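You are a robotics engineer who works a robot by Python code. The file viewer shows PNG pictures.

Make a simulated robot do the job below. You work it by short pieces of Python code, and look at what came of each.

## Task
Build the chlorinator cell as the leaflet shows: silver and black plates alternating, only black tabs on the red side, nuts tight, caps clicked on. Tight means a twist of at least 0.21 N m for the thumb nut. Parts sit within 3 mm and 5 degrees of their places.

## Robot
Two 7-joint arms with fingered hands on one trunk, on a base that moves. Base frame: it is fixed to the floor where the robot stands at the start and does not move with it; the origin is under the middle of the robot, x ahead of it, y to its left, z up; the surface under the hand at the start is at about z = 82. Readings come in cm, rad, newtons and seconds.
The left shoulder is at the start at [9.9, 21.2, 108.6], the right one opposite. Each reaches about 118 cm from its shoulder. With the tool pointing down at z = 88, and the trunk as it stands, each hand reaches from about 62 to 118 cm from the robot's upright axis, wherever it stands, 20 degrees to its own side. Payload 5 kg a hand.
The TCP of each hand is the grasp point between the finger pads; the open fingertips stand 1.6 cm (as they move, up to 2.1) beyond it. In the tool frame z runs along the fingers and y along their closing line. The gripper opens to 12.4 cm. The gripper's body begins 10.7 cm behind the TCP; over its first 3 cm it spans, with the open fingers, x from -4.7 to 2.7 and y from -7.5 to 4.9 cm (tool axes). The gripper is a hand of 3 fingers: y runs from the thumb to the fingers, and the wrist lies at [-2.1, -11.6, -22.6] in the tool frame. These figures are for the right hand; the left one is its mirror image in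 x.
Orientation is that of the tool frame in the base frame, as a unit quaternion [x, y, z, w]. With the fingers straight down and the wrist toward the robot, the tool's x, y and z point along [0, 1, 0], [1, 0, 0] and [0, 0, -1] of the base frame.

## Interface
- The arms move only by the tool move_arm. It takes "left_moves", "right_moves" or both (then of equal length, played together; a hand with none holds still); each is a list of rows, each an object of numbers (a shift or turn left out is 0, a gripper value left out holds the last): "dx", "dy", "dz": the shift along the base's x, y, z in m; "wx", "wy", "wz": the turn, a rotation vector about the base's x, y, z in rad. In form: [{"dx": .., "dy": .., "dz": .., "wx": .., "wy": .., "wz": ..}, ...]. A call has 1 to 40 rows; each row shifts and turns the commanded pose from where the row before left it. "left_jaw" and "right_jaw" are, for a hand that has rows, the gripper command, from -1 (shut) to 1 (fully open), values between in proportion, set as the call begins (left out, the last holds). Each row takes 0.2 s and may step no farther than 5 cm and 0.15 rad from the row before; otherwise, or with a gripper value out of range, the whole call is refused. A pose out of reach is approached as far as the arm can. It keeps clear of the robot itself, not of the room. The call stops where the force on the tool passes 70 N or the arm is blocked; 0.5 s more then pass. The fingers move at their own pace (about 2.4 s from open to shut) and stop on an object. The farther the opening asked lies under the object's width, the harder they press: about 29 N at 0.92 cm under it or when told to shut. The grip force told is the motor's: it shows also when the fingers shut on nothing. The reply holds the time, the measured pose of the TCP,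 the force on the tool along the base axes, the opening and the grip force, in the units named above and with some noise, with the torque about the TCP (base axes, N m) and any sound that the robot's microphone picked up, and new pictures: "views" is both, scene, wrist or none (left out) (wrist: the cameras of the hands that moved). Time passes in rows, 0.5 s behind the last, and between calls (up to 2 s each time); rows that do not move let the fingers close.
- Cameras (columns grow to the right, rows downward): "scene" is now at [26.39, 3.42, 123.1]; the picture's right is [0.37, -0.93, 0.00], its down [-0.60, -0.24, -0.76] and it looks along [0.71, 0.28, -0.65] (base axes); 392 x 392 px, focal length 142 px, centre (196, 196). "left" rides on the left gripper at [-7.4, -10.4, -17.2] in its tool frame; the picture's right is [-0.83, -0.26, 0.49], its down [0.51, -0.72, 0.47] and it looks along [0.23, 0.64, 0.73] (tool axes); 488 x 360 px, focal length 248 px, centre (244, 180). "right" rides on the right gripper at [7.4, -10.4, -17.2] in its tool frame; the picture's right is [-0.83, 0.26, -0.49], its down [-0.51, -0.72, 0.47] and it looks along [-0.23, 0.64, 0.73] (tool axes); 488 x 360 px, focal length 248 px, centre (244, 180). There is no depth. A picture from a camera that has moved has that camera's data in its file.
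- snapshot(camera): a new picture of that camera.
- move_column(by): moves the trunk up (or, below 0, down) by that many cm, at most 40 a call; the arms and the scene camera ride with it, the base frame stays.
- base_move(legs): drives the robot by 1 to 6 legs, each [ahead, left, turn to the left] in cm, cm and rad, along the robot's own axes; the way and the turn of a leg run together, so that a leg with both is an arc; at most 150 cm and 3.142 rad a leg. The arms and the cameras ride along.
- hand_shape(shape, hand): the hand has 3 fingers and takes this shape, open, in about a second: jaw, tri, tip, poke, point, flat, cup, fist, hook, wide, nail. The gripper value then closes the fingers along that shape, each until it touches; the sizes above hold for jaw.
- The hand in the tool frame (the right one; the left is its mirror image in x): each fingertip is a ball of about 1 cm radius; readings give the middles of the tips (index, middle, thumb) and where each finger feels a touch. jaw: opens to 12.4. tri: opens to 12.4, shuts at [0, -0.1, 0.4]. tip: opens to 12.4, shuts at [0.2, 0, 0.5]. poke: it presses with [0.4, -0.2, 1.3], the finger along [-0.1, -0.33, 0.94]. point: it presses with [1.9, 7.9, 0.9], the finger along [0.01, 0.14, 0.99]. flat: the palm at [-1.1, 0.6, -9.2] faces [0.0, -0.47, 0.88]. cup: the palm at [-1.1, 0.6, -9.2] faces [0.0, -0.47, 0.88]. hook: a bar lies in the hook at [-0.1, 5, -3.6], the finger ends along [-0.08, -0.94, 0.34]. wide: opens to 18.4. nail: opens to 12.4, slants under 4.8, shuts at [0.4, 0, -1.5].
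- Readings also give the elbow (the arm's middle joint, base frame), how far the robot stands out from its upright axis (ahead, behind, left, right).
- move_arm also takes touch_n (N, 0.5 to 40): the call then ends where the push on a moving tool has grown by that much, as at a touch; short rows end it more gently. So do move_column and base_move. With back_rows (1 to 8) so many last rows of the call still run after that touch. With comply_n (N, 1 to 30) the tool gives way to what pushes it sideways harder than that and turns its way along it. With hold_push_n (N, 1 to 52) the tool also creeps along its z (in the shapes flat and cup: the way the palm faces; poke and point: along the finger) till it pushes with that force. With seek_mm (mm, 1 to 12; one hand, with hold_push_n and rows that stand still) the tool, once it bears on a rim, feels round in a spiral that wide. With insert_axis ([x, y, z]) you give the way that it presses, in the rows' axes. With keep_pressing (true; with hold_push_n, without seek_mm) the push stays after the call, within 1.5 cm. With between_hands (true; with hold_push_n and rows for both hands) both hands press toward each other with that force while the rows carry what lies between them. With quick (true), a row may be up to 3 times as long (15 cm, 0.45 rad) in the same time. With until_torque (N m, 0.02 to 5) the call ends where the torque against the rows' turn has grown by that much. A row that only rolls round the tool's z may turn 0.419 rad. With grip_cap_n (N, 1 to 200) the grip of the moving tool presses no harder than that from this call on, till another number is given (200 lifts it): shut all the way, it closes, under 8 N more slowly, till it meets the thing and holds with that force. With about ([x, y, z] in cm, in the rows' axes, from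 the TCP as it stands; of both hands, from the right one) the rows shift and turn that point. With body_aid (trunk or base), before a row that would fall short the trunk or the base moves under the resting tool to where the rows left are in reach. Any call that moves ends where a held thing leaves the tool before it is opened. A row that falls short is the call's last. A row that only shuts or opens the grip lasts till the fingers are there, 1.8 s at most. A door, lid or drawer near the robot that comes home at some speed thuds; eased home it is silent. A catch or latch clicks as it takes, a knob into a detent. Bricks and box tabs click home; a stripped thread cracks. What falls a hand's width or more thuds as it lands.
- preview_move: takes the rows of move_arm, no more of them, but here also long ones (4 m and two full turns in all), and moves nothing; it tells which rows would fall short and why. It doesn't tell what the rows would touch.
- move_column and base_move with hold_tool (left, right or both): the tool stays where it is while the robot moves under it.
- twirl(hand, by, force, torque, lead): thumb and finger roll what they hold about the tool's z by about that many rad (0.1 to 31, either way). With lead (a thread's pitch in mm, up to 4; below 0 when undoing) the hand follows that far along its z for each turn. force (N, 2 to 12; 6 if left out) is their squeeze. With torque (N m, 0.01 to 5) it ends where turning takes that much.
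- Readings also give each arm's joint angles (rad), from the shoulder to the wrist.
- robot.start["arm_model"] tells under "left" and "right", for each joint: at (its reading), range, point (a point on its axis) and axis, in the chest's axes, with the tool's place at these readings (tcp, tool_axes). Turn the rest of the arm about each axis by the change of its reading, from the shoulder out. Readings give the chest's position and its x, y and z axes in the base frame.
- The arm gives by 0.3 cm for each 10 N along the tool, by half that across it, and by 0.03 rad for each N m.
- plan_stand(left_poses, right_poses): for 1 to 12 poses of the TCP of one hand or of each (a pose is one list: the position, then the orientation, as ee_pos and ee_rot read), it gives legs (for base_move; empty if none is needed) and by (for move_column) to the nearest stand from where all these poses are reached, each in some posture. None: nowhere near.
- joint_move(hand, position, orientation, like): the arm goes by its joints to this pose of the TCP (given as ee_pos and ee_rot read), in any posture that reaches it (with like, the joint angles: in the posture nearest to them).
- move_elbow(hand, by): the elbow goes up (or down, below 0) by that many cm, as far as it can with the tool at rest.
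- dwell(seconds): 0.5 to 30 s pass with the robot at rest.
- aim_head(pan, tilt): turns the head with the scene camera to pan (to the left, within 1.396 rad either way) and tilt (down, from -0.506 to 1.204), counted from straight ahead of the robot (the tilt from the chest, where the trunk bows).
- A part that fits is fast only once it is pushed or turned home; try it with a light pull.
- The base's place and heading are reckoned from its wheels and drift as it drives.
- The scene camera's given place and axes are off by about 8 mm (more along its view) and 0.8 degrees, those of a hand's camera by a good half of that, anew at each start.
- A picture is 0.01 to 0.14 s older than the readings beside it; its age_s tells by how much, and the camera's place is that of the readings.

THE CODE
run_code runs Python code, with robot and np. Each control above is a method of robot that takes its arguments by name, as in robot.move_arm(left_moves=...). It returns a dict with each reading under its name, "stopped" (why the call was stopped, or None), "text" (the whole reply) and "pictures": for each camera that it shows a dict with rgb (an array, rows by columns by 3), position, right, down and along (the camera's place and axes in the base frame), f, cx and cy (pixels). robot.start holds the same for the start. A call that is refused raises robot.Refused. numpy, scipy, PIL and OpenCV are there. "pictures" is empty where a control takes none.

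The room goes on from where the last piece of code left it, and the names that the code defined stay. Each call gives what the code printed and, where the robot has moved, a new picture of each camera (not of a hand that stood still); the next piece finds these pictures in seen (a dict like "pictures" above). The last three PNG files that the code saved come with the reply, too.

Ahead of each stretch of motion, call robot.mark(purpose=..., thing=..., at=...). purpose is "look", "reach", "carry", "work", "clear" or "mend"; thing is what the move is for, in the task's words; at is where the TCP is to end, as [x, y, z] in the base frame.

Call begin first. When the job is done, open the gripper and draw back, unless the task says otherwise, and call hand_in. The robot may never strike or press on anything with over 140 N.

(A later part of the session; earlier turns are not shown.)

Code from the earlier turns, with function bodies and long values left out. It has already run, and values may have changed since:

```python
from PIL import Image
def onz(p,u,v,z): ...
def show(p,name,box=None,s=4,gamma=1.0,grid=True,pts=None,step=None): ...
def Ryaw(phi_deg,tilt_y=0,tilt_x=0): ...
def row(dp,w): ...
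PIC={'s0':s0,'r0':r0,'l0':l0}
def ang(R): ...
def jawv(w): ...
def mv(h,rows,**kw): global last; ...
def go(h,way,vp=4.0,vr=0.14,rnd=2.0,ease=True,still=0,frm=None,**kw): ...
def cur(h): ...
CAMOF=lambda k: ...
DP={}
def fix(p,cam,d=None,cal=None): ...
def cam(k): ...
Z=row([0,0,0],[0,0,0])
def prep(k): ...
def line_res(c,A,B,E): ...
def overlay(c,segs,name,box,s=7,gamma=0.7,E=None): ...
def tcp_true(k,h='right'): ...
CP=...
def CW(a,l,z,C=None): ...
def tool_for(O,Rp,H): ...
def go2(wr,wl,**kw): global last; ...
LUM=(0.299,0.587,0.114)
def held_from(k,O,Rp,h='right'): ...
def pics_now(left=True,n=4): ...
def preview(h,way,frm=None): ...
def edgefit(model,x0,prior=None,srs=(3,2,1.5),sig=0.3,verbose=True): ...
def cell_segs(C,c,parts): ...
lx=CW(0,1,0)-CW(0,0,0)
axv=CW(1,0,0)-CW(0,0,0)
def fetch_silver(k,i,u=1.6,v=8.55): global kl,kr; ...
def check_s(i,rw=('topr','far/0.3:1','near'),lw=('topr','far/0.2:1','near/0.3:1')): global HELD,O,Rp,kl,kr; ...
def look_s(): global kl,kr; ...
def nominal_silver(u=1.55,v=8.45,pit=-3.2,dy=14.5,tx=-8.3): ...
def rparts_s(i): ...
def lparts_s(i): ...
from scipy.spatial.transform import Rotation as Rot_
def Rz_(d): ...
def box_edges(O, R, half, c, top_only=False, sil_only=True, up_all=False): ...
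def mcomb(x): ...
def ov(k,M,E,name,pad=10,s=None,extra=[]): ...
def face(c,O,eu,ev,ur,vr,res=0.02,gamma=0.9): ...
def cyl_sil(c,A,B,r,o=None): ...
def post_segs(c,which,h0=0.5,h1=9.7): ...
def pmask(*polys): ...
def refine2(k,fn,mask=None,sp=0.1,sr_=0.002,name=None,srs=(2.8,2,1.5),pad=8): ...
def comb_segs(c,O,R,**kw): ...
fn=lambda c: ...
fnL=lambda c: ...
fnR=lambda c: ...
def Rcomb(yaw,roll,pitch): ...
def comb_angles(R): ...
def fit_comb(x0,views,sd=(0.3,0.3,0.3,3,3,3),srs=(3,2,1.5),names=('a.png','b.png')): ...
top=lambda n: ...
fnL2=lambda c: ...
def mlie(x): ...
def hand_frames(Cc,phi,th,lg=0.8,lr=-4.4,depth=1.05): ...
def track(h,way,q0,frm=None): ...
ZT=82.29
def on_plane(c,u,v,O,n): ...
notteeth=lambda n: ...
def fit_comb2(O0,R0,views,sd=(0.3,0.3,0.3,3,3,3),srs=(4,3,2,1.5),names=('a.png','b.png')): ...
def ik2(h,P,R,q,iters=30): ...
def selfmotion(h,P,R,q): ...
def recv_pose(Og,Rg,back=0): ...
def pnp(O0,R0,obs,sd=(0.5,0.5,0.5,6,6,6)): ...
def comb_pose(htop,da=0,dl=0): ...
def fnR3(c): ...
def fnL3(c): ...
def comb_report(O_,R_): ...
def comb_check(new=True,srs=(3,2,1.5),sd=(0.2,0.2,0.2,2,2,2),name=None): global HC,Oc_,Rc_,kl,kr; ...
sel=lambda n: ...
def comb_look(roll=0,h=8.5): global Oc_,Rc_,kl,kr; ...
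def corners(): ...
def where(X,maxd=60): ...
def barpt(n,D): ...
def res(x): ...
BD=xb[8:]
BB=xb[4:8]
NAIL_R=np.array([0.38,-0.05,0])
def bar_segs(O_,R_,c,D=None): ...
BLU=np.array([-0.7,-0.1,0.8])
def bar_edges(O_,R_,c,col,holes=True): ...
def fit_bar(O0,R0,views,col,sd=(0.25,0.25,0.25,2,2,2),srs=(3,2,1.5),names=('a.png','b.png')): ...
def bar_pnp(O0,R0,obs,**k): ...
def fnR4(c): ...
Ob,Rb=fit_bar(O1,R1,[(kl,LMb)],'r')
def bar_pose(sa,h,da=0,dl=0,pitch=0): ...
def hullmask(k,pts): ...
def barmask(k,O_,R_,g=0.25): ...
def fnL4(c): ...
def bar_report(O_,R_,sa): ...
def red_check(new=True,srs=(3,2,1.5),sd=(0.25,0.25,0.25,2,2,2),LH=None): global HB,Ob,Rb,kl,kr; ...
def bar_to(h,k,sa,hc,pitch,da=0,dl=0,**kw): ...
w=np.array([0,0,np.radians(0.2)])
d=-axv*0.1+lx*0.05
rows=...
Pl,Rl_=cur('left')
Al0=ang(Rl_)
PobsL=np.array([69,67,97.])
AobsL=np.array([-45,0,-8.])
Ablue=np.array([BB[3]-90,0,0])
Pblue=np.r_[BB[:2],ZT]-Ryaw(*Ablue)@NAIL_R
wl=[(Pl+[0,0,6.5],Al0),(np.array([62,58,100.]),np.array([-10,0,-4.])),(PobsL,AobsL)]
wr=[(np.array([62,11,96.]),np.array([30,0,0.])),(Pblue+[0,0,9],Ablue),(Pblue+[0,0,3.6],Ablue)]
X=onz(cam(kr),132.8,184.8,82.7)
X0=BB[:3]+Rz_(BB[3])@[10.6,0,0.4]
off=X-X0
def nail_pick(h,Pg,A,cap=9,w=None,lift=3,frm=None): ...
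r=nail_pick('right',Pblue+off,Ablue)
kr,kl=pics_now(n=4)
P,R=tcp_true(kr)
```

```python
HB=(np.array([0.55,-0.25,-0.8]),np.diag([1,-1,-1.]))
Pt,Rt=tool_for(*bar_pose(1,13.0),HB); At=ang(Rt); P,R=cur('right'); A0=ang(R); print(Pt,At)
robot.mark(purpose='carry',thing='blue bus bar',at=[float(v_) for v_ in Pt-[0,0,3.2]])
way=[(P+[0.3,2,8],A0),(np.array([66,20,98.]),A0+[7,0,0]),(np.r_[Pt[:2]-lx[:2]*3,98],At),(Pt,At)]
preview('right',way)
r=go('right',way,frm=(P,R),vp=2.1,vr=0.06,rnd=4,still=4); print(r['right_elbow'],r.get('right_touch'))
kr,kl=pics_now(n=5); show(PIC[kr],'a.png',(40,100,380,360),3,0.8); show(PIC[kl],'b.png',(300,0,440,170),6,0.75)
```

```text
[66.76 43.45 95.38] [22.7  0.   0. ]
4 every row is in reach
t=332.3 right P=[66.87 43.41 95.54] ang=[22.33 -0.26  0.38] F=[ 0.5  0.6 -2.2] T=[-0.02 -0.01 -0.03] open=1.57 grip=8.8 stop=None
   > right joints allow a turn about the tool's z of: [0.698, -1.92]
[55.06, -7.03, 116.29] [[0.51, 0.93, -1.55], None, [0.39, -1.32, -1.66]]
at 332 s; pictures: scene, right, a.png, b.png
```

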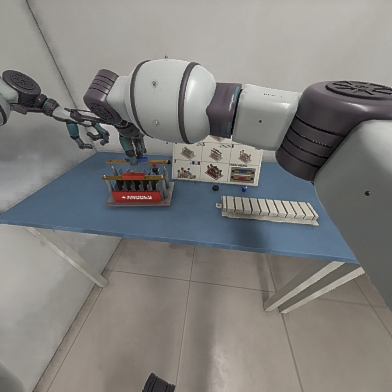

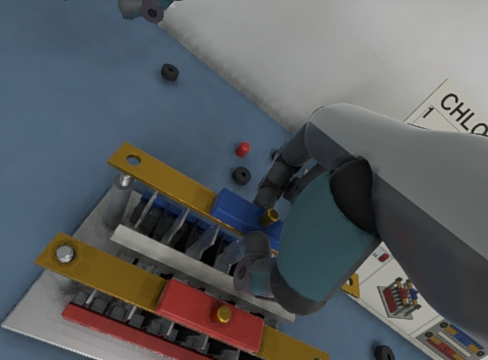

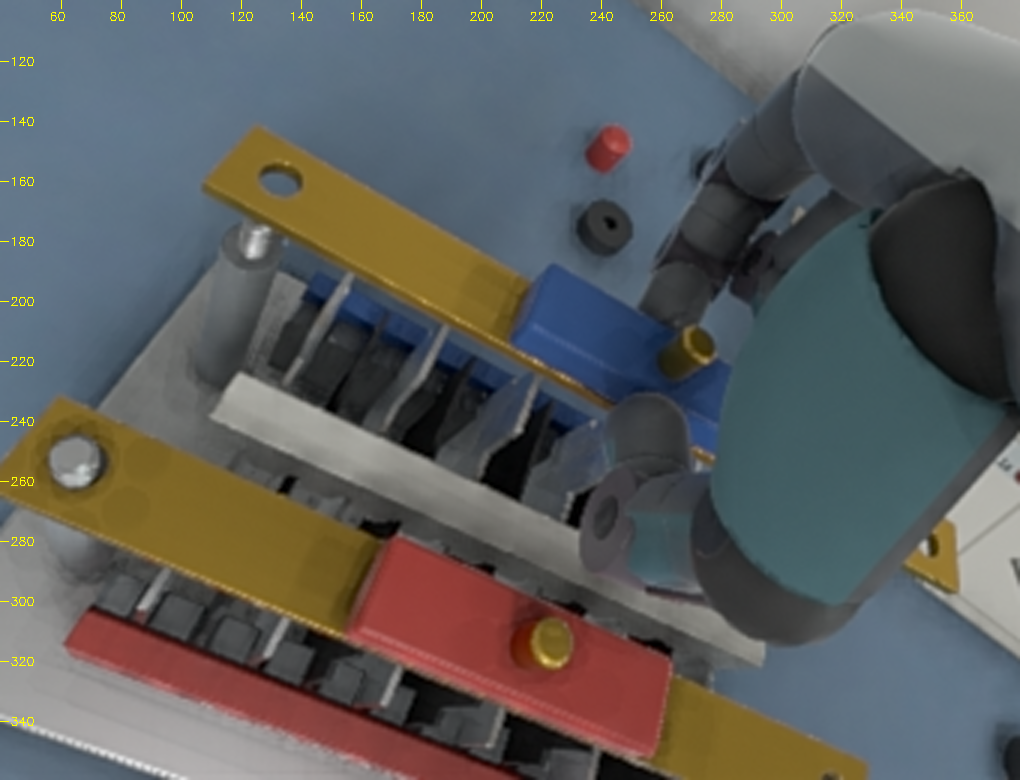

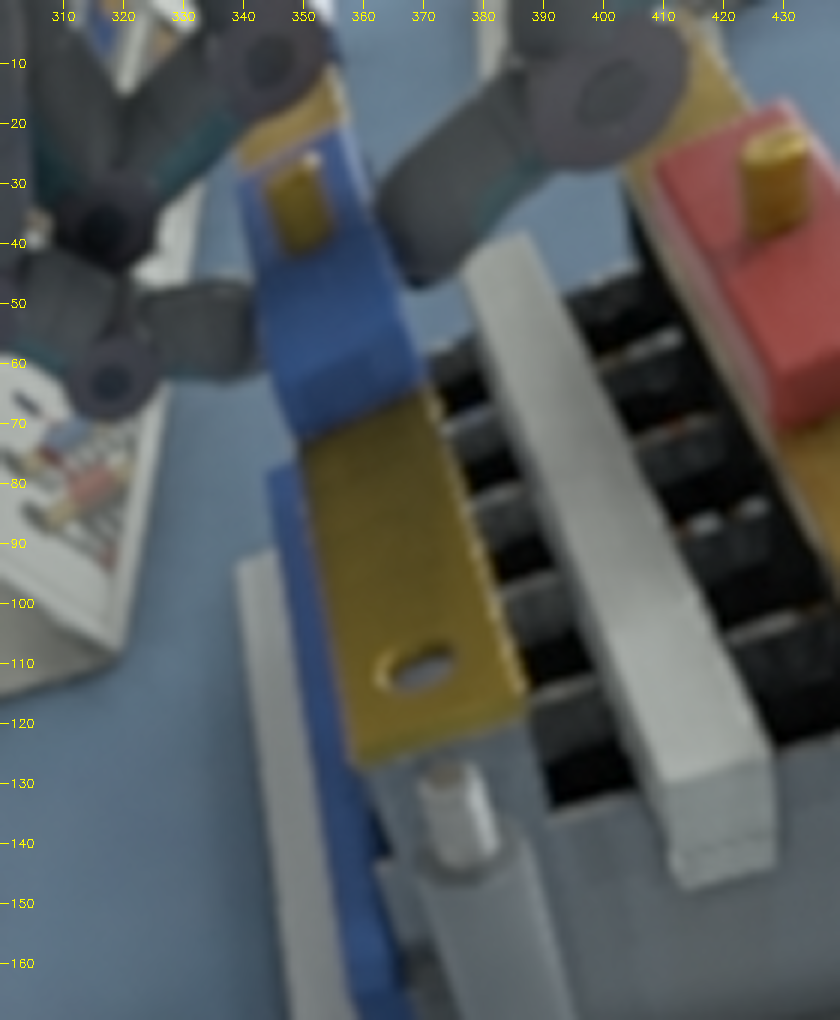

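```python
BD[1]=2.12; BD[4]=2.12
RMb=pmask([(488,100),(310,100),(282,140),(252,190),(252,204),(283,218),(278,250),(266,232),(245,228),(230,270),(232,295),(270,303),(300,318),(340,298),(345,280),(356,268),(385,235),(488,360)])
def circ(O_,r_,n=12,o=None,rng=(0,360)):
    t_=np.radians(np.linspace(*rng,n+1)); p=[O_+r_/np.cos(np.radians((rng[1]-rng[0])/n/2))**0.67*(axv*np.cos(a)+lx*np.sin(a)) for a in t_]; return [(A,B,dict(o or dict(ch=LUM),trim=0.3,spacing=0.8)) for A,B in zip(p[:-1],p[1:])]
def fnR5(c): return cell_segs(CP,c,['rti','rLt','rLv','bLL','bN'])+post_segs(c,[(1,1,1,9.6)])+circ(CW(-3.4,10.6,11.3),0.4,8,dict(ch=BLU,minG=3))
def fnL5(c): return cell_segs(CP,c,['bLL'])+post_segs(c,[(1,1,0.5,9.6),(-1,1,0.5,8)])+[(CW(8.03,-13,0),CW(8.03,13,0),dict(ch=LUM)),(CW(8.03,-13,0),CW(6.5,-13,0),dict(ch=LUM)),(CW(6.05,-9.18,5.18),CW(6.05,9.18,5.18),dict(ch=BLU)),(CW(6.05,9.18,0),CW(6.05,9.18,5.18),dict(ch=BLU)),(CW(6.05,9.18,0),CW(5.07,9.18,0),dict(ch=BLU,trim=1,spacing=0.8))]+[s for s in cyl_sil(c,CW(3.4,10.6,10.0),CW(3.4,10.6,11.2),0.4,dict(minG=3,trim=0.5,spacing=0.8))]
def blue_check(new=True,srs=(3,2,1.5),sd=(0.25,0.25,0.25,2,2,2),init=None,name=None):
    global kr,kl,Ob,Rb,HB
    if new: kr,kl=pics_now(n=5)
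    P,R=tcp_true(kr); O0=P+R@HB[0]; R0=R@HB[1]
    RH=hullmask(kl,[P+R@np.array(p) for p in [(1.6,-6.5,-2),(1.6,-1.3,-0.3),(1.6,-1.3,-3),(1.6,-6.5,-8)]])|hullmask(kl,[P+R@np.array(p) for p in [(1.6,0.9,-0.4),(1.6,5,-0.8),(1.6,7.5,-4),(1.6,7.5,-10),(1.6,0.9,-3)]])|hullmask(kl,[P+R@np.array(p) for p in [(0,-1.6,-5),(0,0,-4.2),(0,4,-2),(0,4,-10),(0,-1.6,-10)]])
    red=bar_pose(-1,9.8); stud=hullmask(kr,[CW(-3.4+i,10.6+j,11.3) for i in(-.8,.8) for j in(-.8,.8)])
    refine2(kr,fnR5,(RMb|barmask(kr,O0,R0)|barmask(kr,*red))&~stud,name=name and 'c.png'); refine2(kl,fnL5,RH|barmask(kl,O0,R0)|barmask(kl,*red),name=name)
    P,R=tcp_true(kr); O0=P+R@HB[0]; R0=R@HB[1]; bar_report(O0,R0,1)
    if init: O0,R0=bar_pnp(O0,R0,init(),sd=(0.4,0.3,0.3,3,3,3)); bar_report(O0,R0,1)
    Ob,Rb=fit_bar(O0,R0,[(kr,RMb),(kl,RH)],'b',sd=sd,srs=srs); HB=held_from(kr,Ob,Rb); print(HB[0]); return bar_report(Ob,Rb,1)
blue_check(new=False,srs=(2.5,2,1.5),name='o.png',init=lambda:[(kr,'hL',133,159),(kr,'sLft',125,141),(kr,'sLnt',106.5,160),(kr,'sRnt',358.5,293),(kr,'pin',272,214),(kl,'hL',368.7,110),(kl,'sLft',357.5,124.5),(kl,'sLnt',387.5,116),(kl,'pin',348.5,26)])
```

```text
r86 dp [-0.09 -0.16  0.02  0.08  0.07  0.16] n 18 rms 0.37 [-0.   0.1 -0.  -0.  -0.1 -0.1 -0.1 -0.  -0.6  0.2  1.1 -0.4  0.3  0.2  0.   0.   0.6  0.6]
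l77 dp [-0.14 -0.02  0.05 -0.03 -0.1   0.16] n 12 rms 0.37 [-0.   0.3 -0.5  0.3 -0.6 -0.1  0.1 -0.1 -0.1 -0.8  0.1 -0.3]
left hole [-0.04 -0.15 12.96] right hole [-0.08 -0.15 13.01] angles [-0.12  0.2   0.12]
pnp [ 0.2   0.09  0.08 -3.26 -0.03  1.16] [-0.2 -0.3 -0.6 -1.4  0.5  0.3  1.2  0.2  0.5  0.8  0.9  0.5  0.8 -0.6 -0.8 -0.2 -0.   2.2]
left hole [-0.03 -0.14 13.04] right hole [ 0.35 -0.14 13.09] angles [ 1.04 -3.06  0.12]
fit [-0.12 -0.07 -0.1   4.22 -0.35 -0.33] sd [0.01 0.01 0.01 0.3  0.04 0.04]
   edges [0, (67, 0.15, 0.14), (9, -0.14, 0.13), (71, 0.08, 0.26), 0, 0, (20, 0.18, 0.14), (24, -0.18, 0.12), (40, -0.41, 0.31), (9, 0.2, 0.17), 0, (7, 0.28, 0.3), 0, (4, 0.92, 0.04), (5, -0.57, 0.19), 0, (31, 0.44, 0.3), (1, 0.27, 0.0), (29, -0.55, 0.2), 0, (27, -0.07, 0.13), 0, (13, 0.18, 0.24), (11, -0.18, 0.2), (14, -0.76, 0.24), (9, 0.26, 0.08), (1, -0.47, 0.0), (6, 0.74, 0.49)]
[ 0.54 -0.16 -0.78]
left hole [-0.1  -0.16 13.01] right hole [ 0.16 -0.16 12.92] angles [ 0.72  1.16 -0.23]
at 332 s; pictures: o.png, a.png, b.png
```

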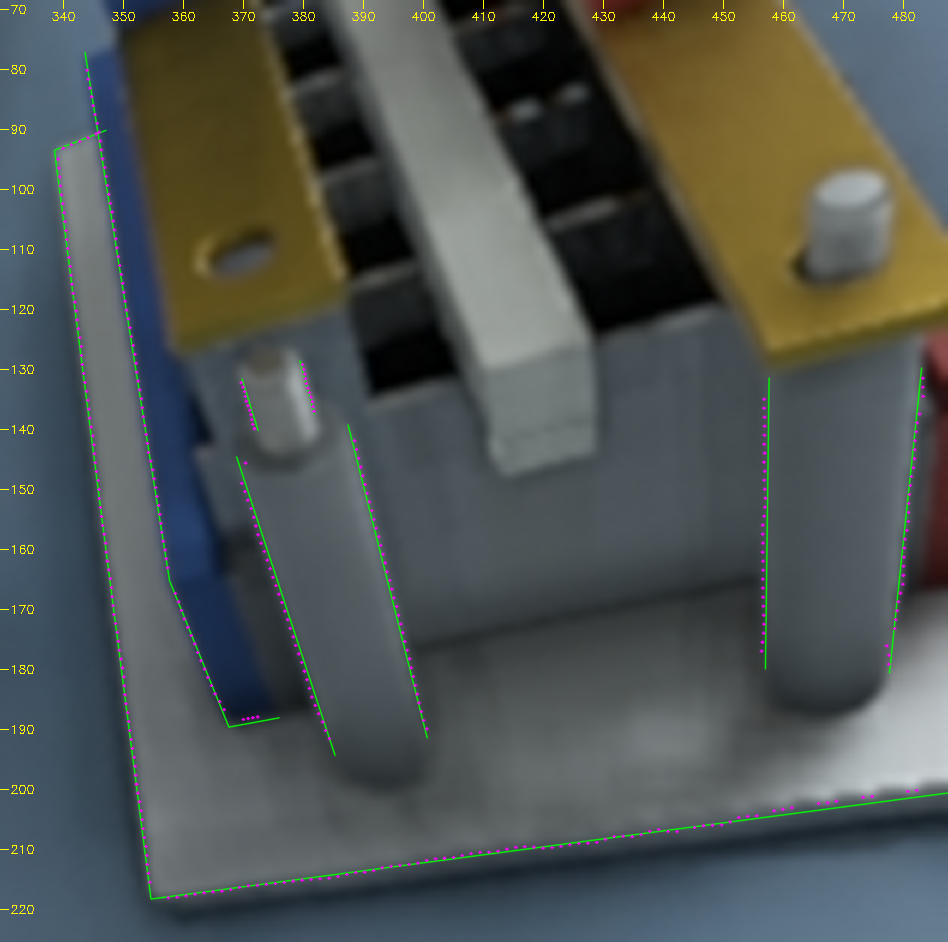

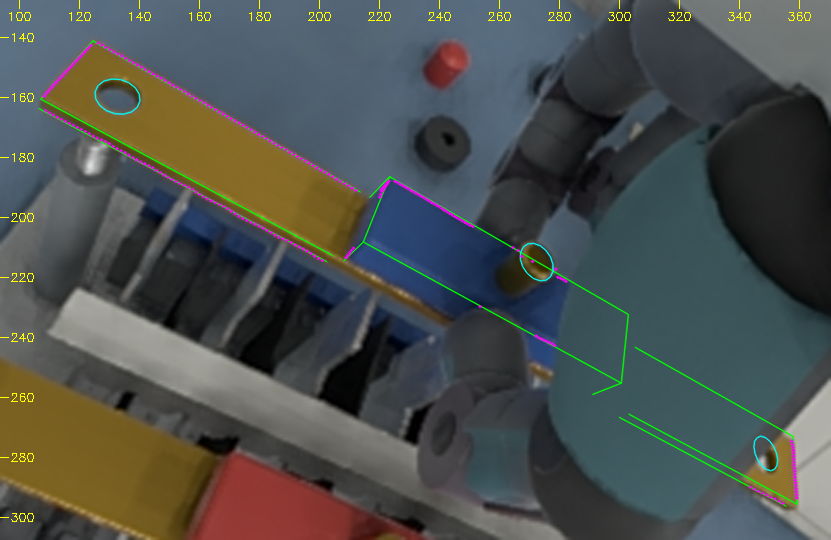

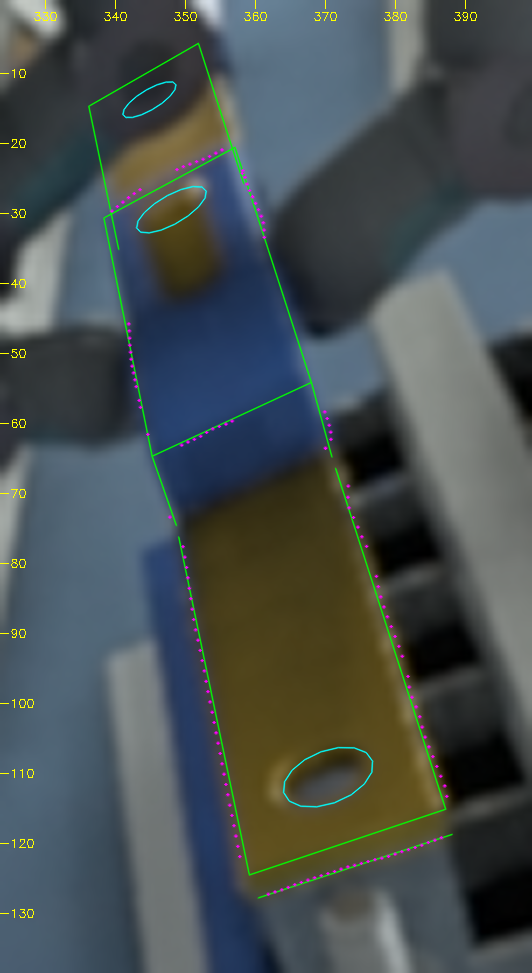

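```python
bar_to('right',kr,1,11.85,1.0); blue_check()
```

```text
step [-0.07  0.12 -1.1 ] [-0.72 -1.22 -1.18]
t=334.0 right P=[66.84 43.69 94.37] ang=[22.01 -1.3  -0.74] F=[-0.4  0.  -2.4] T=[-0.02  0.    0.01] open=1.56 grip=9.0 stop=None
   > right joints allow a turn about the tool's z of: [0.524, -1.92]
r87 dp [-0.09  0.1   0.12 -0.58 -0.3  -0.1 ] n 10 rms 0.52 [-0.2 -0.3 -0.1 -0.7  0.2  0.2 -0.3  0.3  0.8  1.1]
l78 dp [-0.1   0.    0.06 -0.06 -0.02  0.17] n 10 rms 0.39 [-0.1  0.2 -0.5  0.2 -0.7 -0.1  0.1 -0.1 -0.1 -0.7]
left hole [ 0.29  0.2  11.83] right hole [ 0.29  0.21 12.4 ] angles [ 0.   -0.01  1.56]
fit [-0.15 -0.08  0.   -1.42 -0.26 -0.13] sd [0.01 0.01 0.01 0.46 0.05 0.04]
   edges [(3, -0.22, 0.11), (14, 0.96, 0.03), (2, -0.64, 0.04), (25, 0.97, 0.04), (11, 0.17, 0.09), (59, -0.59, 0.29), (20, -0.05, 0.25), (24, -0.14, 0.15), (36, 0.94, 0.49), 0, 0, (8, 0.45, 0.2), 0, (7, 0.47, 0.12), (2, -0.71, 0.13), 0, (33, -0.12, 0.21), (4, 0.79, 0.48), (35, -0.29, 0.28), 0, (26, 0.09, 0.32), 0, (20, 0.37, 0.31), (13, 0.26, 0.42), (11, 0.91, 0.04), 0, 0, (7, 0.19, 0.12)]
[ 0.52 -0.34 -0.79]
left hole [ 0.14  0.18 11.88] right hole [ 0.09  0.19 12.36] angles [-0.09 -1.44  1.3 ]
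at 334 s; pictures: scene, right, a.png, b.png
```

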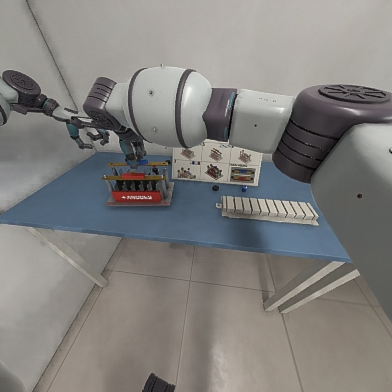

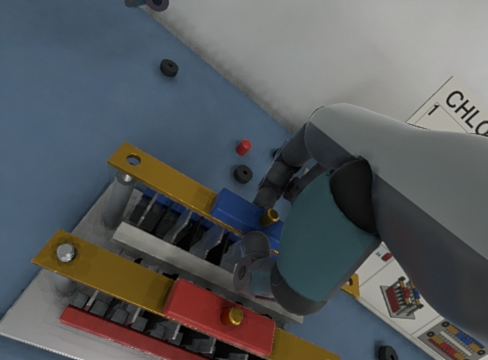

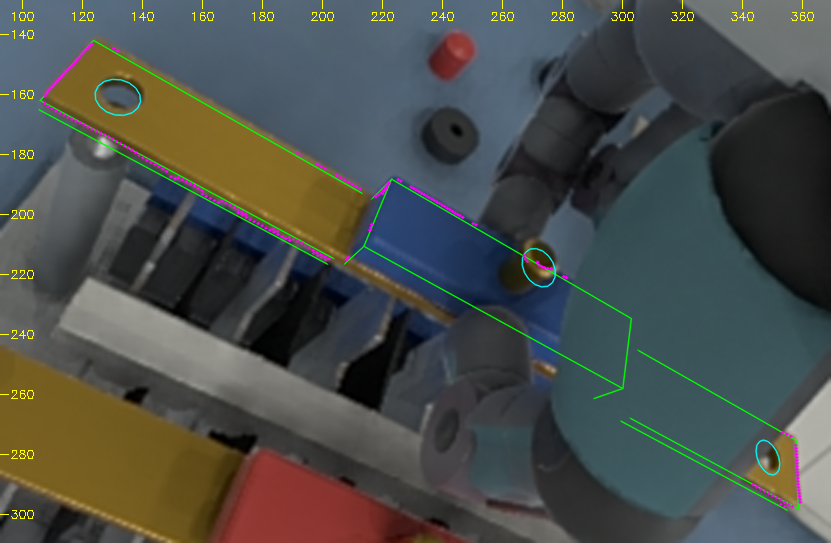

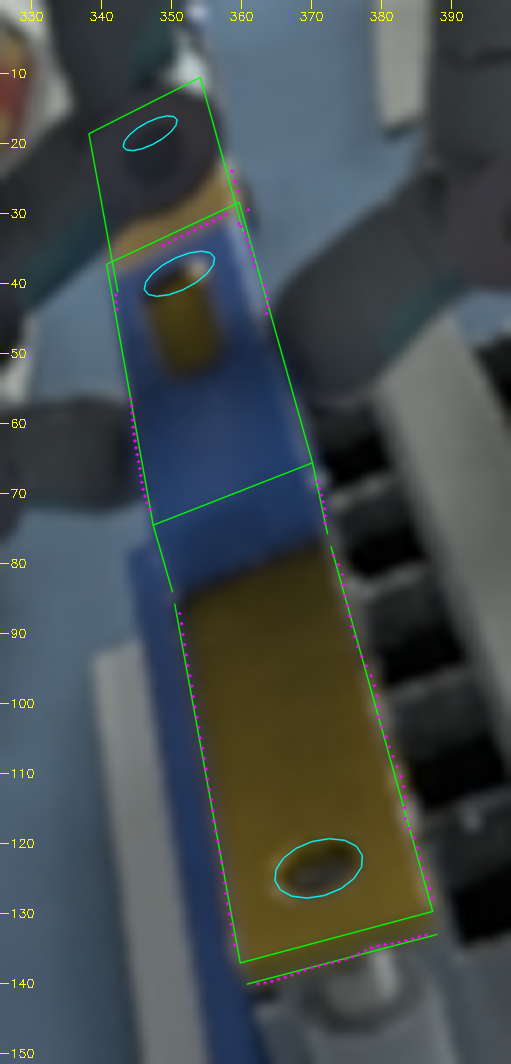

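```python
def refine2(k,fn,mask=None,sp=0.1,sr_=0.002,name=None,srs=(2.8,2,1.5),pad=8,x0=None):
    prep(k)
    def m_(x):
        c=fix(PIC[k],CAMOF(k),x); return [(c,A,B,dict(o,mask=mask,**({'srmax':3} if 'pol' in o else {}))) for A,B,o in fn(c)]
    if x0 is None: x0=DP.get(k[0]+str(int(k[1:])-1),np.zeros(6))*0.7 if k[1:].isdigit() else np.zeros(6)
    x,E=edgefit(m_,x0,lambda x:np.r_[x[:3]/sp,x[3:]/sr_],srs=srs,verbose=False); DP[k]=x; M=m_(x)
    rs=np.array([np.median(line_res(*s[:3],e)) for s,e in zip(M,E) if len(e)])
    print(k,'dp',x*[1,1,1,57,57,57],'n',len(rs),'rms',round(float(np.sqrt((rs**2).mean())),2),np.round(rs,1))
    if name: ov(k,M,E,name,pad=pad)
def fnR5(c): return cell_segs(CP,c,['rti','rtoC','rLt','bLL','bN'])+post_segs(c,[(1,1,1,9.6)])+circ(CW(0,0,0)+(onz(cam('r86'),65,253.7,CP['z0']+11.3)-CW(0,0,0)),0.4,8,dict(ch=BLU,minG=3))[:0]
HB=(np.array([0.54,-0.16,-0.78]),HB[1]@Rot_.from_rotvec(np.radians([1.42,0.26,0.13])).as_matrix())
_r2=refine2
blue_check(new=False,name='o.png'); show(Image.open('c.png').convert('RGB').__array__(),'b.png',None,1,grid=False)
```

```text
r87 dp [-0.08 -0.31  0.   -0.01  0.12  0.02] n 12 rms 0.23 [ 0.   0.   0.   0.1  0.   0.1  0.  -0.4 -0.2  0.2 -0.2  0.6]
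l78 dp [-0.1   0.    0.06 -0.06 -0.02  0.17] n 10 rms 0.39 [-0.1  0.2 -0.5  0.2 -0.7 -0.1  0.1 -0.1 -0.1 -0.7]
left hole [ 0.1   0.03 11.72] right hole [ 0.14  0.04 12.04] angles [0.12 0.15 0.87]
fit [-0.03 -0.02 -0.01  1.   -0.03 -0.31] sd [0.01 0.01 0.01 0.31 0.04 0.04]
   edges [(2, 0.69, 0.04), (67, 0.13, 0.06), (9, -0.3, 0.16), (71, -0.3, 0.31), 0, 0, (20, 0.2, 0.08), (23, -0.15, 0.05), (47, -0.36, 0.38), (10, 0.24, 0.3), 0, (7, 0.29, 0.35), 0, (5, 0.94, 0.01), (5, -0.6, 0.24), (1, -0.72, 0.0), (33, 0.26, 0.17), (6, 0.65, 0.29), (34, -0.23, 0.29), 0, (25, -0.0, 0.19), 0, (22, 0.24, 0.28), (13, -0.06, 0.25), (18, -0.25, 0.2), 0, (1, -0.89, 0.0), (8, 0.44, 0.24)]
[ 0.54 -0.2  -0.77]
left hole [ 0.11  0.03 11.71] right hole [ 0.05  0.03 12.02] angles [-0.2   1.14  0.85]
Traceback (most recent call last):
  File "code145", line 13, in <module>
    blue_check(new=False,name='o.png'); show(Image.open('c.png').convert('RGB').__array__(),'b.png',None,1,grid=False)
                                             ^^^^^^^^^^^^^^^^^^^^^^^^^^^^^^^^^^^^^^^^^^^^
AttributeError: 'Image' object has no attribute '__array__'
at 334 s; pictures: o.png, a.png, b.png
```

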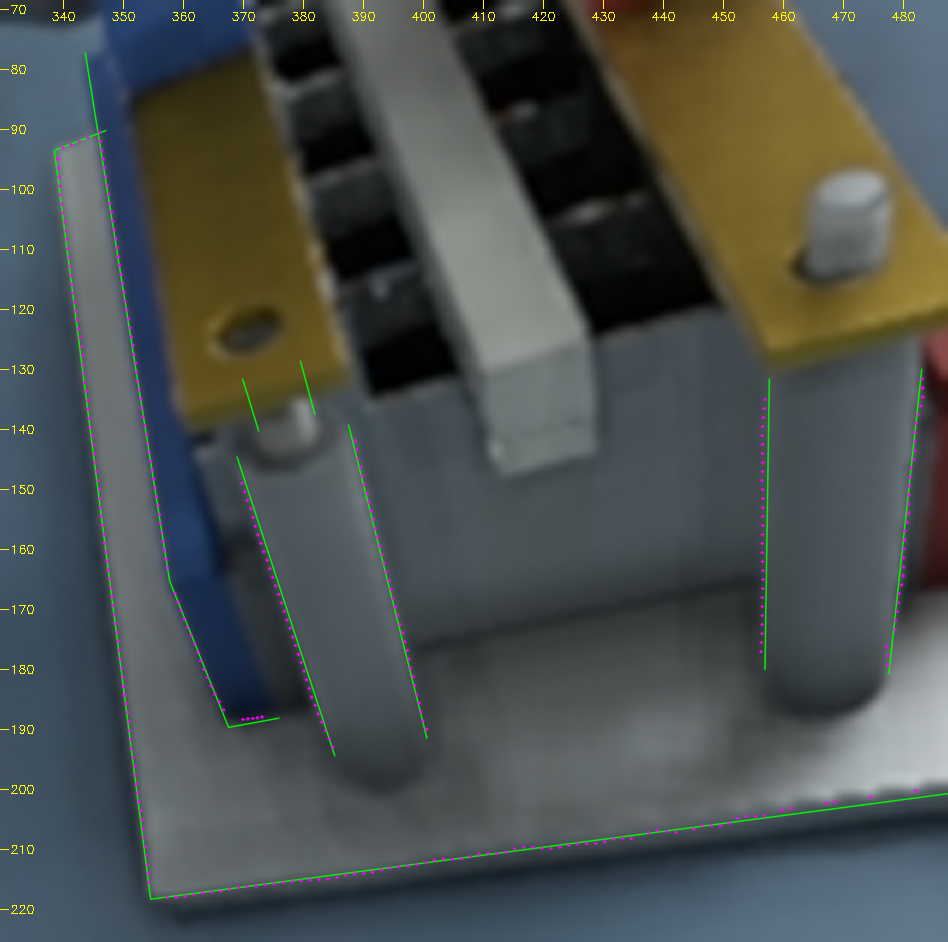

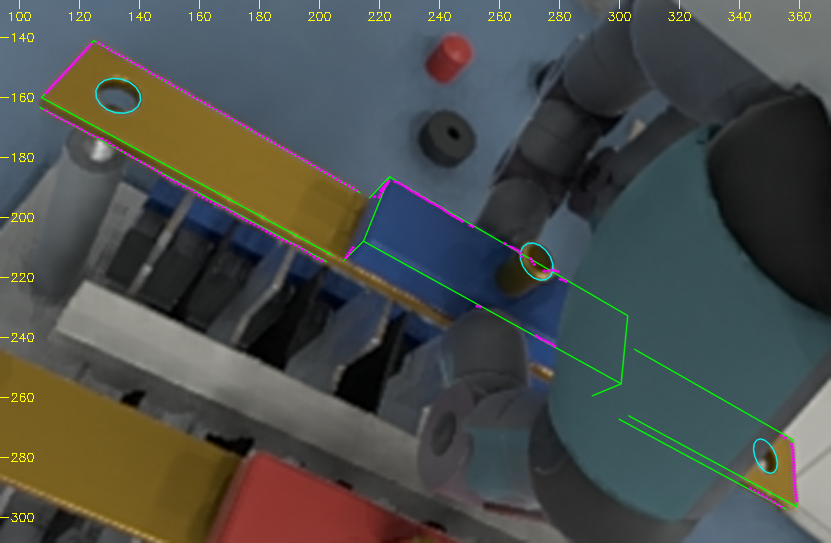

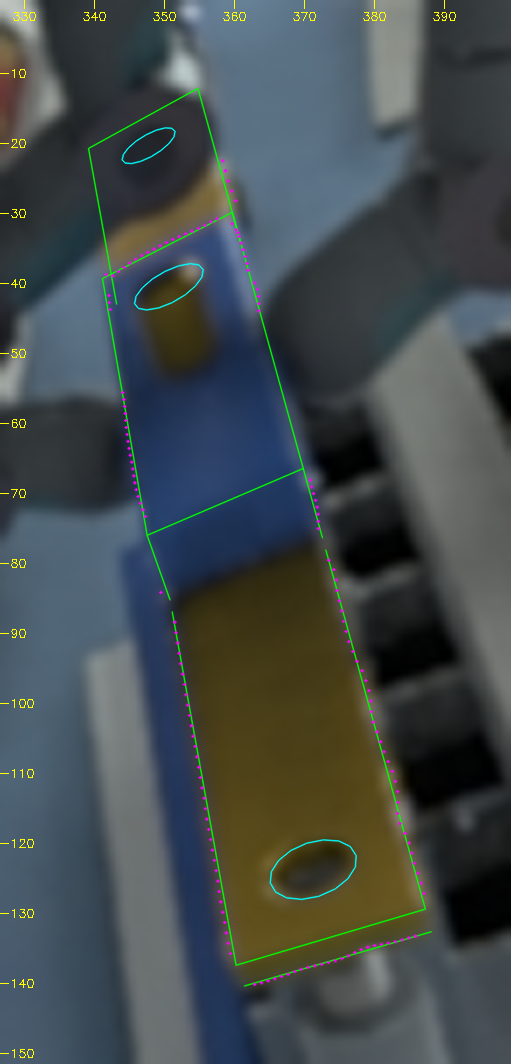

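```python
w=np.array([0,0,np.radians(0.15)]); d=-axv*0.12-lx*0.02
rows=[row(d+[0,0,-0.05],w)]+[row([0,0,-0.2],[0,0,0])]*4+[row([0,0,-0.3],axv*np.radians(0.2))]*4+[row([0,0,-0.15],[0,0,0])]*2
r=mv('right',rows,touch_n=3); print(r.get('right_touch')); blue_check()
```

```text
t=336.1 right P=[66.82 43.55 92.89] ang=[22.01 -1.3  -0.74] F=[ 0.2 -0.1 -3. ] T=[ 0.   -0.01 -0.03] open=1.55 grip=9.4 stop=stopped in row 8 (right hand): the force on the tool changed by as much as was asked; the commanded pose now lies on the row's line, as far along as the tool got
   > right joints allow a turn about the tool's z of: [0.698, -1.92]
   > stopped in row 8 (right hand): the force on the tool changed by as much as was asked; the commanded pose now lies on the row's line, as far along as the tool got
[[0.5, 0.9, -1.45], None, [0.29, -1.35, -1.54]]
r88 dp [ 0.06 -0.1   0.33 -0.13  0.34  0.07] n 13 rms 0.32 [ 0.1  0.1  0.1 -0.1 -0.  -0.1 -0.1 -0.9 -0.1  0.   0.4 -0.1  0.6]
l79 dp [ 0.01 -0.04 -0.03  0.02  0.    0.18] n 10 rms 0.42 [-0.   0.3 -0.6  0.2 -0.7 -0.1 -0.  -0.1 -0.1 -0.9]
left hole [ 0.03  0.05 10.47] right hole [-0.01  0.05 10.8 ] angles [-0.15  1.64  0.9 ]
Traceback (most recent call last):
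  File "code146", line 3, in <module>
    r=mv('right',rows,touch_n=3); print(r.get('right_touch')); blue_check()
                                                               ~~~~~~~~~~^^
  File "code143", line 16, in blue_check
    Ob,Rb=fit_bar(O0,R0,[(kr,RMb),(kl,RH)],'b',sd=sd,srs=srs); HB=held_from(kr,Ob,Rb); print(HB[0]); return bar_report(Ob,Rb,1)
          ~~~~~~~^^^^^^^^^^^^^^^^^^^^^^^^^^^^^^^^^^^^^^^^^^^^
  File "code135", line 15, in fit_bar
    x,E=edgefit(m_,np.zeros(6),lambda x:x/np.array(sd),srs=srs); M=m_(x); O_,R_=pose_(x)
        ~~~~~~~^^^^^^^^^^^^^^^^^^^^^^^^^^^^^^^^^^^^^^^^^^^^^^^^
  File "code58", line 13, in edgefit
    r=least_squares(res,x,x_scale='jac'); x=r.x
ValueError: operands could not be broadcast together with shapes (297,) (307,)
at 336 s; pictures: scene, right
```

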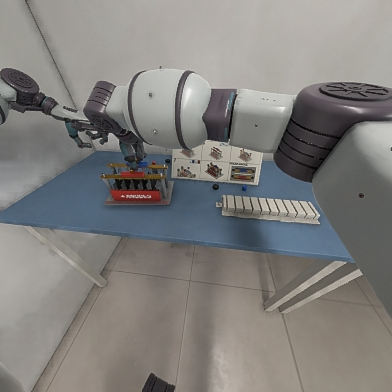

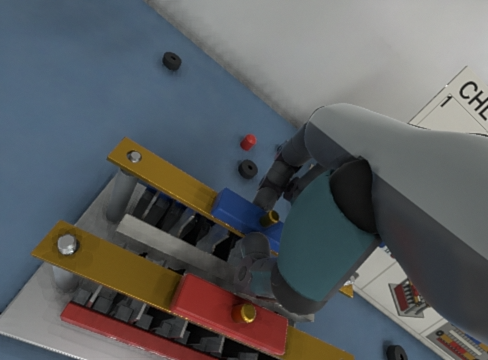

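```python
show(PIC[kr],'a.png',(90,125,180,200),10,0.75); show(PIC[kr],'b.png',(320,255,380,315),12,0.75); show(PIC[kl],'c.png',(320,0,440,170),6,0.75)
```

```text
at 336 s; pictures: a.png, b.png, c.png
```

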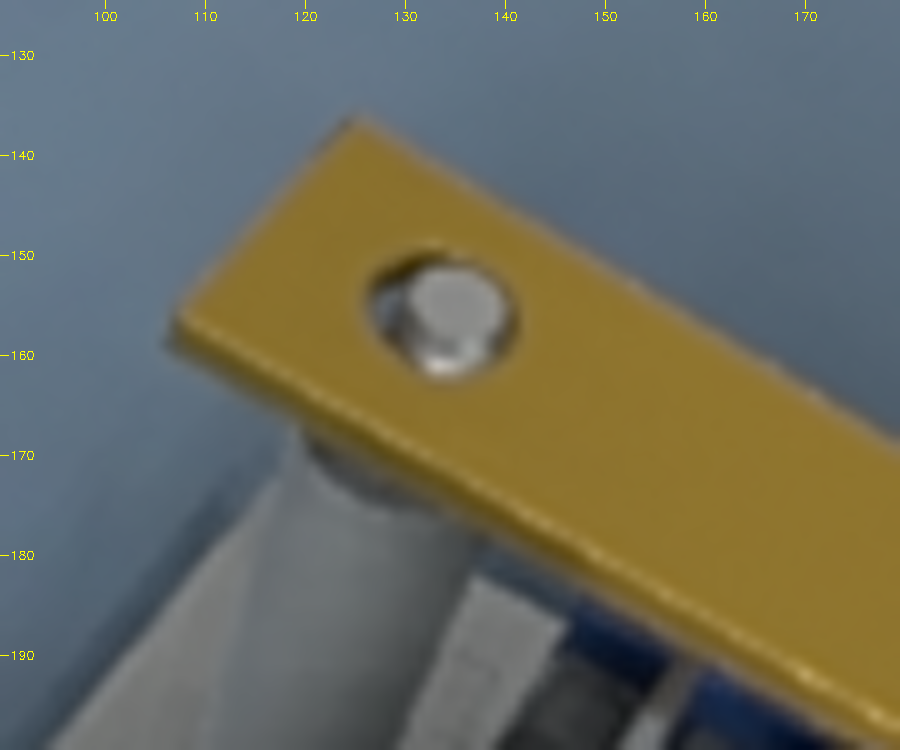

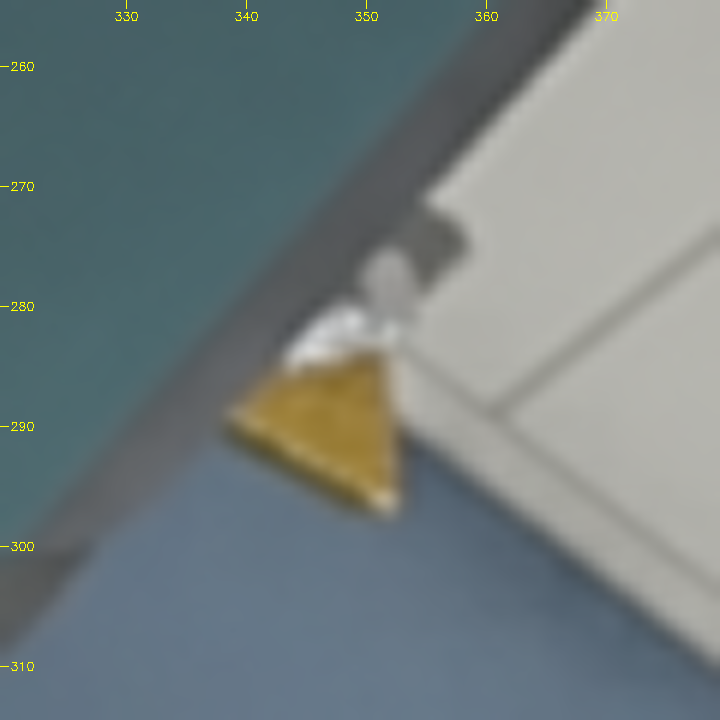

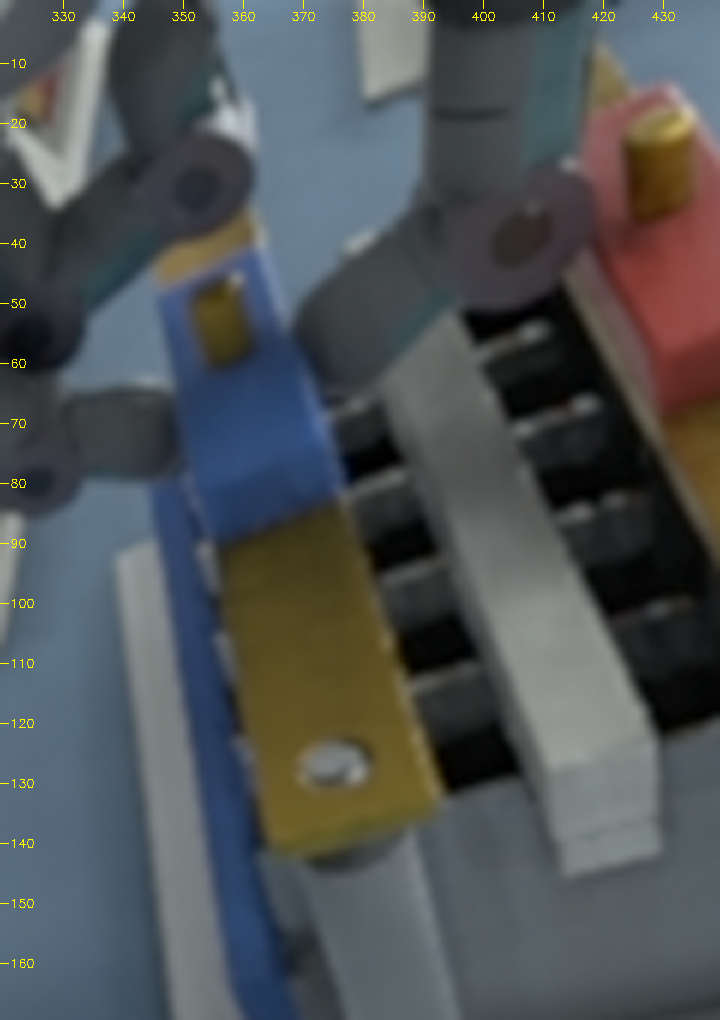

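```python
rows=[row([0,0,-0.17],-axv*np.radians(0.6))]*4+[row([0,0,-0.15],[0,0,0])]*3
r=mv('right',rows,touch_n=4); print(r.get('right_touch'))
kr,kl=pics_now(n=3); show(PIC[kr],'a.png',(90,125,180,200),10,0.75); show(PIC[kr],'b.png',(320,255,380,315),12,0.75); show(PIC[kl],'c.png',(320,0,488,170),6,0.75)
```

```text
t=338.1 right P=[66.73 43.65 92.17] ang=[21.83 -3.14 -0.88] F=[ 0.1 -1.  -1.3] T=[ 0.   -0.02 -0.02] open=1.65 grip=8.9 stop=stopped in row 7 (right hand): the force on the tool changed by as much as was asked; the commanded pose now lies on the row's line, as far along as the tool got
   > right joints allow a turn about the tool's z of: [0.524, -1.92]
   > stopped in row 7 (right hand): the force on the tool changed by as much as was asked; the commanded pose now lies on the row's line, as far along as the tool got
[[0.58, 0.9, -1.45], None, [0.33, -1.29, -1.69]]
at 338 s; pictures: scene, right, a.png, b.png, c.png
```

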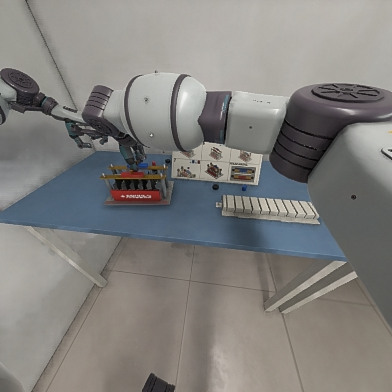

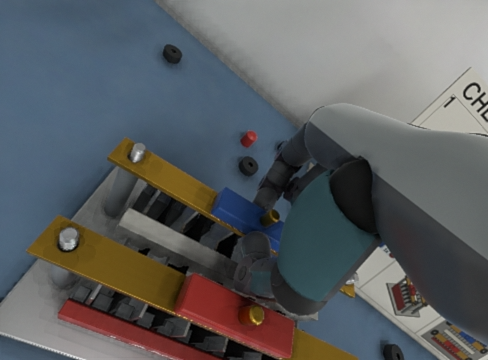

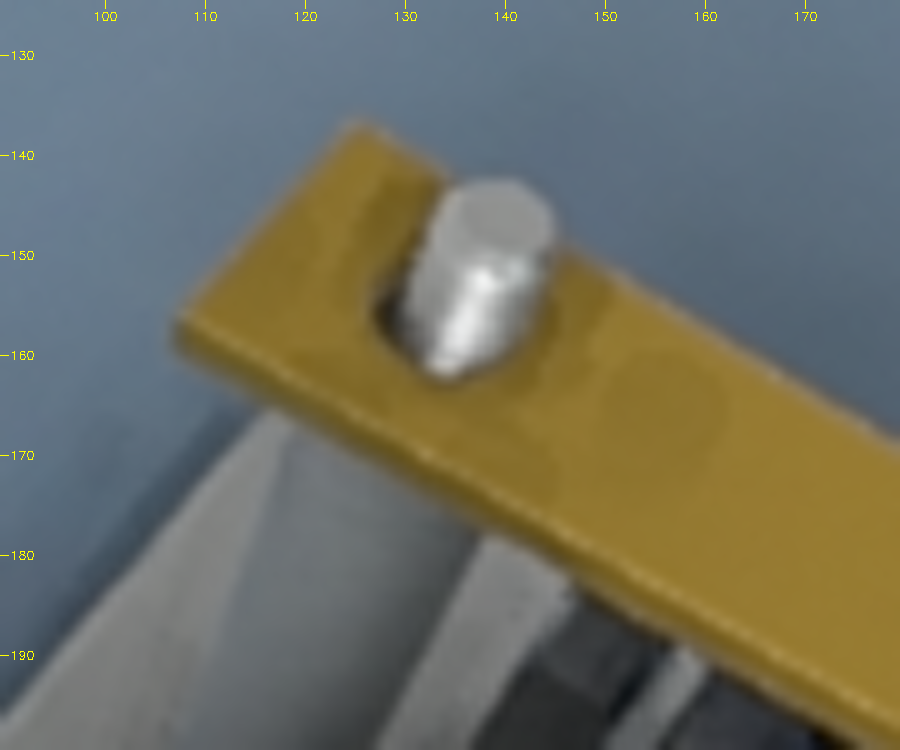

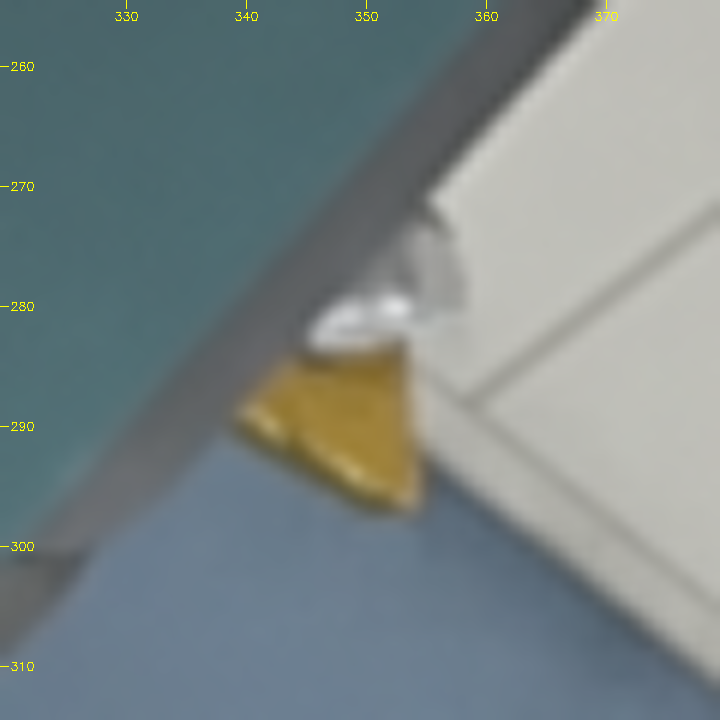

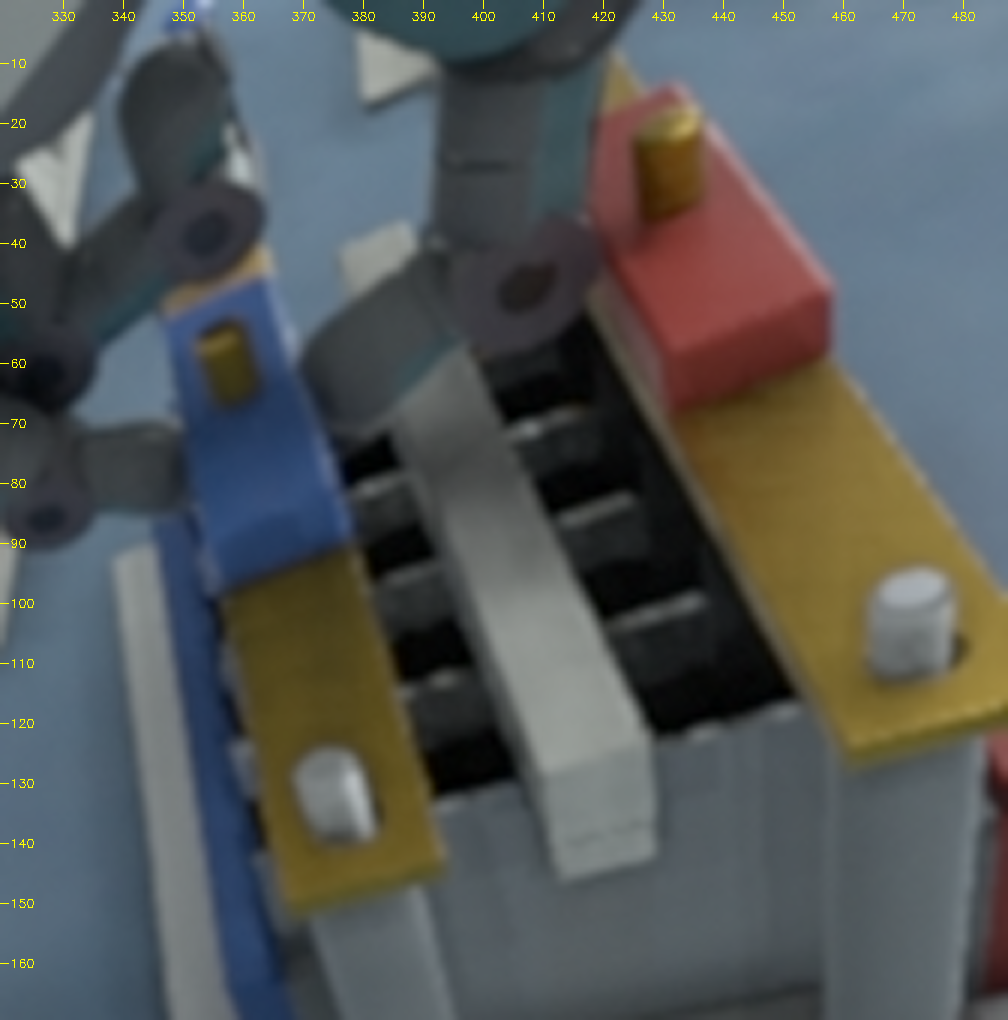

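```python
for X in [(78.6,13.7,83),(81.6,48.6,83),(92.4,46.8,83),(85.3,70.5,83),(84.5,51.5,83),(81,1,83)]: print(X); where(X,48)
show(PIC['r78'],'a.png',(215,115,290,175),14,0.6); show(PIC['l71'],'b.png',(250,50,300,100),14,0.6); show(PIC['r85'],'c.png',(235,55,285,105),14,0.6)
```

```text
(78.6, 13.7, 83)
r26[281 226]43 r30[ 41 274]30 rsil[ 41 274]30 r31[ 55 266]27 r37[ 20 323]29 r71[387 327]47 r72[396 326]46 r73[387 326]47 r74[392 327]46 r75[392 328]46 r76[392 332]46 r77[390 346]46 r78[390 345]46 r84[251  92]40 r85[257  80]38
(81.6, 48.6, 83)
r14[313 345]47 r15[325 342]46 r16[352 334]42 r18[311 324]48 r19[317 311]47 r20[343 304]43 r23[305 289]47 r24[305 290]47 r25[331 280]44 r29[332 258]45 r38[282 346]45 r39[304 352]41 r40[330 345]36 r42[280 330]45 r43[297 324]41 r44[323 314]37 r46[280 307]46 r47[295 297]42 r48[318 286]38 r51[274 286]47 r52[291 276]43 r53[313 262]39 r55[272 268]48 r56[290 258]44 r57[304 248]42 r58[300 251]42 r70[230 149]42 r71[247 138]41 r72[249 134]40 r73[246 138]41 r74[242 139]40 r75[242 139]40 r76[243 141]40 r77[235 155]41 r78[235 155]41 l72[254 137]45 l73[248 137]44 l74[241 129]42 l75[279 156]46 l76[279 156]46 r86[241 176]41 l77[280 156]46 r87[242 174]40 l78[279 156]46 r88[246 169]39 l79[279 155]45 r89[247 167]38 l80[279 156]46
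(92.4, 46.8, 83)
r47[352 347]47 r48[381 341]44 r52[345 322]48 r53[372 314]44 r57[357 297]46 r58[352 299]47 r72[291 119]48 r88[284 151]47 r89[284 149]47
(85.3, 70.5, 83)
l70[280  93]33 l71[275  78]32 l75[205 263]42 l76[205 263]42 l77[205 263]43 l78[205 262]43 r88[172  62]48 l79[204 262]42 r89[173  56]47 l80[204 262]42
(84.5, 51.5, 83)
r10[355 354]47 r11[374 351]45 r16[365 324]45 r20[356 296]47 r25[343 275]48 r33[333 346]44 r34[353 343]42 r35[352 340]42 r36[350 340]42 r38[300 334]47 r39[323 340]43 r40[349 332]39 r42[298 320]48 r43[315 315]44 r44[341 304]40 r47[313 290]45 r48[336 278]41 r52[308 270]46 r53[330 257]42 r56[306 254]47 r57[320 245]45 r58[316 247]45 r70[229 130]45 r71[246 119]43 r72[248 114]43 r73[245 119]43 r74[241 120]43 r75[241 120]43 r76[242 122]43 r77[234 138]44 r78[234 138]44 l72[241 129]48 l73[235 128]47 l74[229 120]46 l75[260 168]46 l76[260 168]46 r86[239 155]43 l77[260 168]46 r87[240 153]42 l78[260 168]46 r88[244 148]41 l79[260 167]46 r89[245 146]41 l80[259 167]46
(81, 1, 83)
r4[315 177]47 r5[315 177]46 r12[273 184]47 r13[284 175]45 r17[276 225]42 r21[277 243]41 r26[286 309]37 r30[114 171]35 rsil[114 171]35 r31[128 160]32 r37[100 196]33 r41[ 74 248]30 r45[ 60 281]30 r84[317 138]43 r85[327 129]41
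at 338 s; pictures: a.png, b.png, c.png
```

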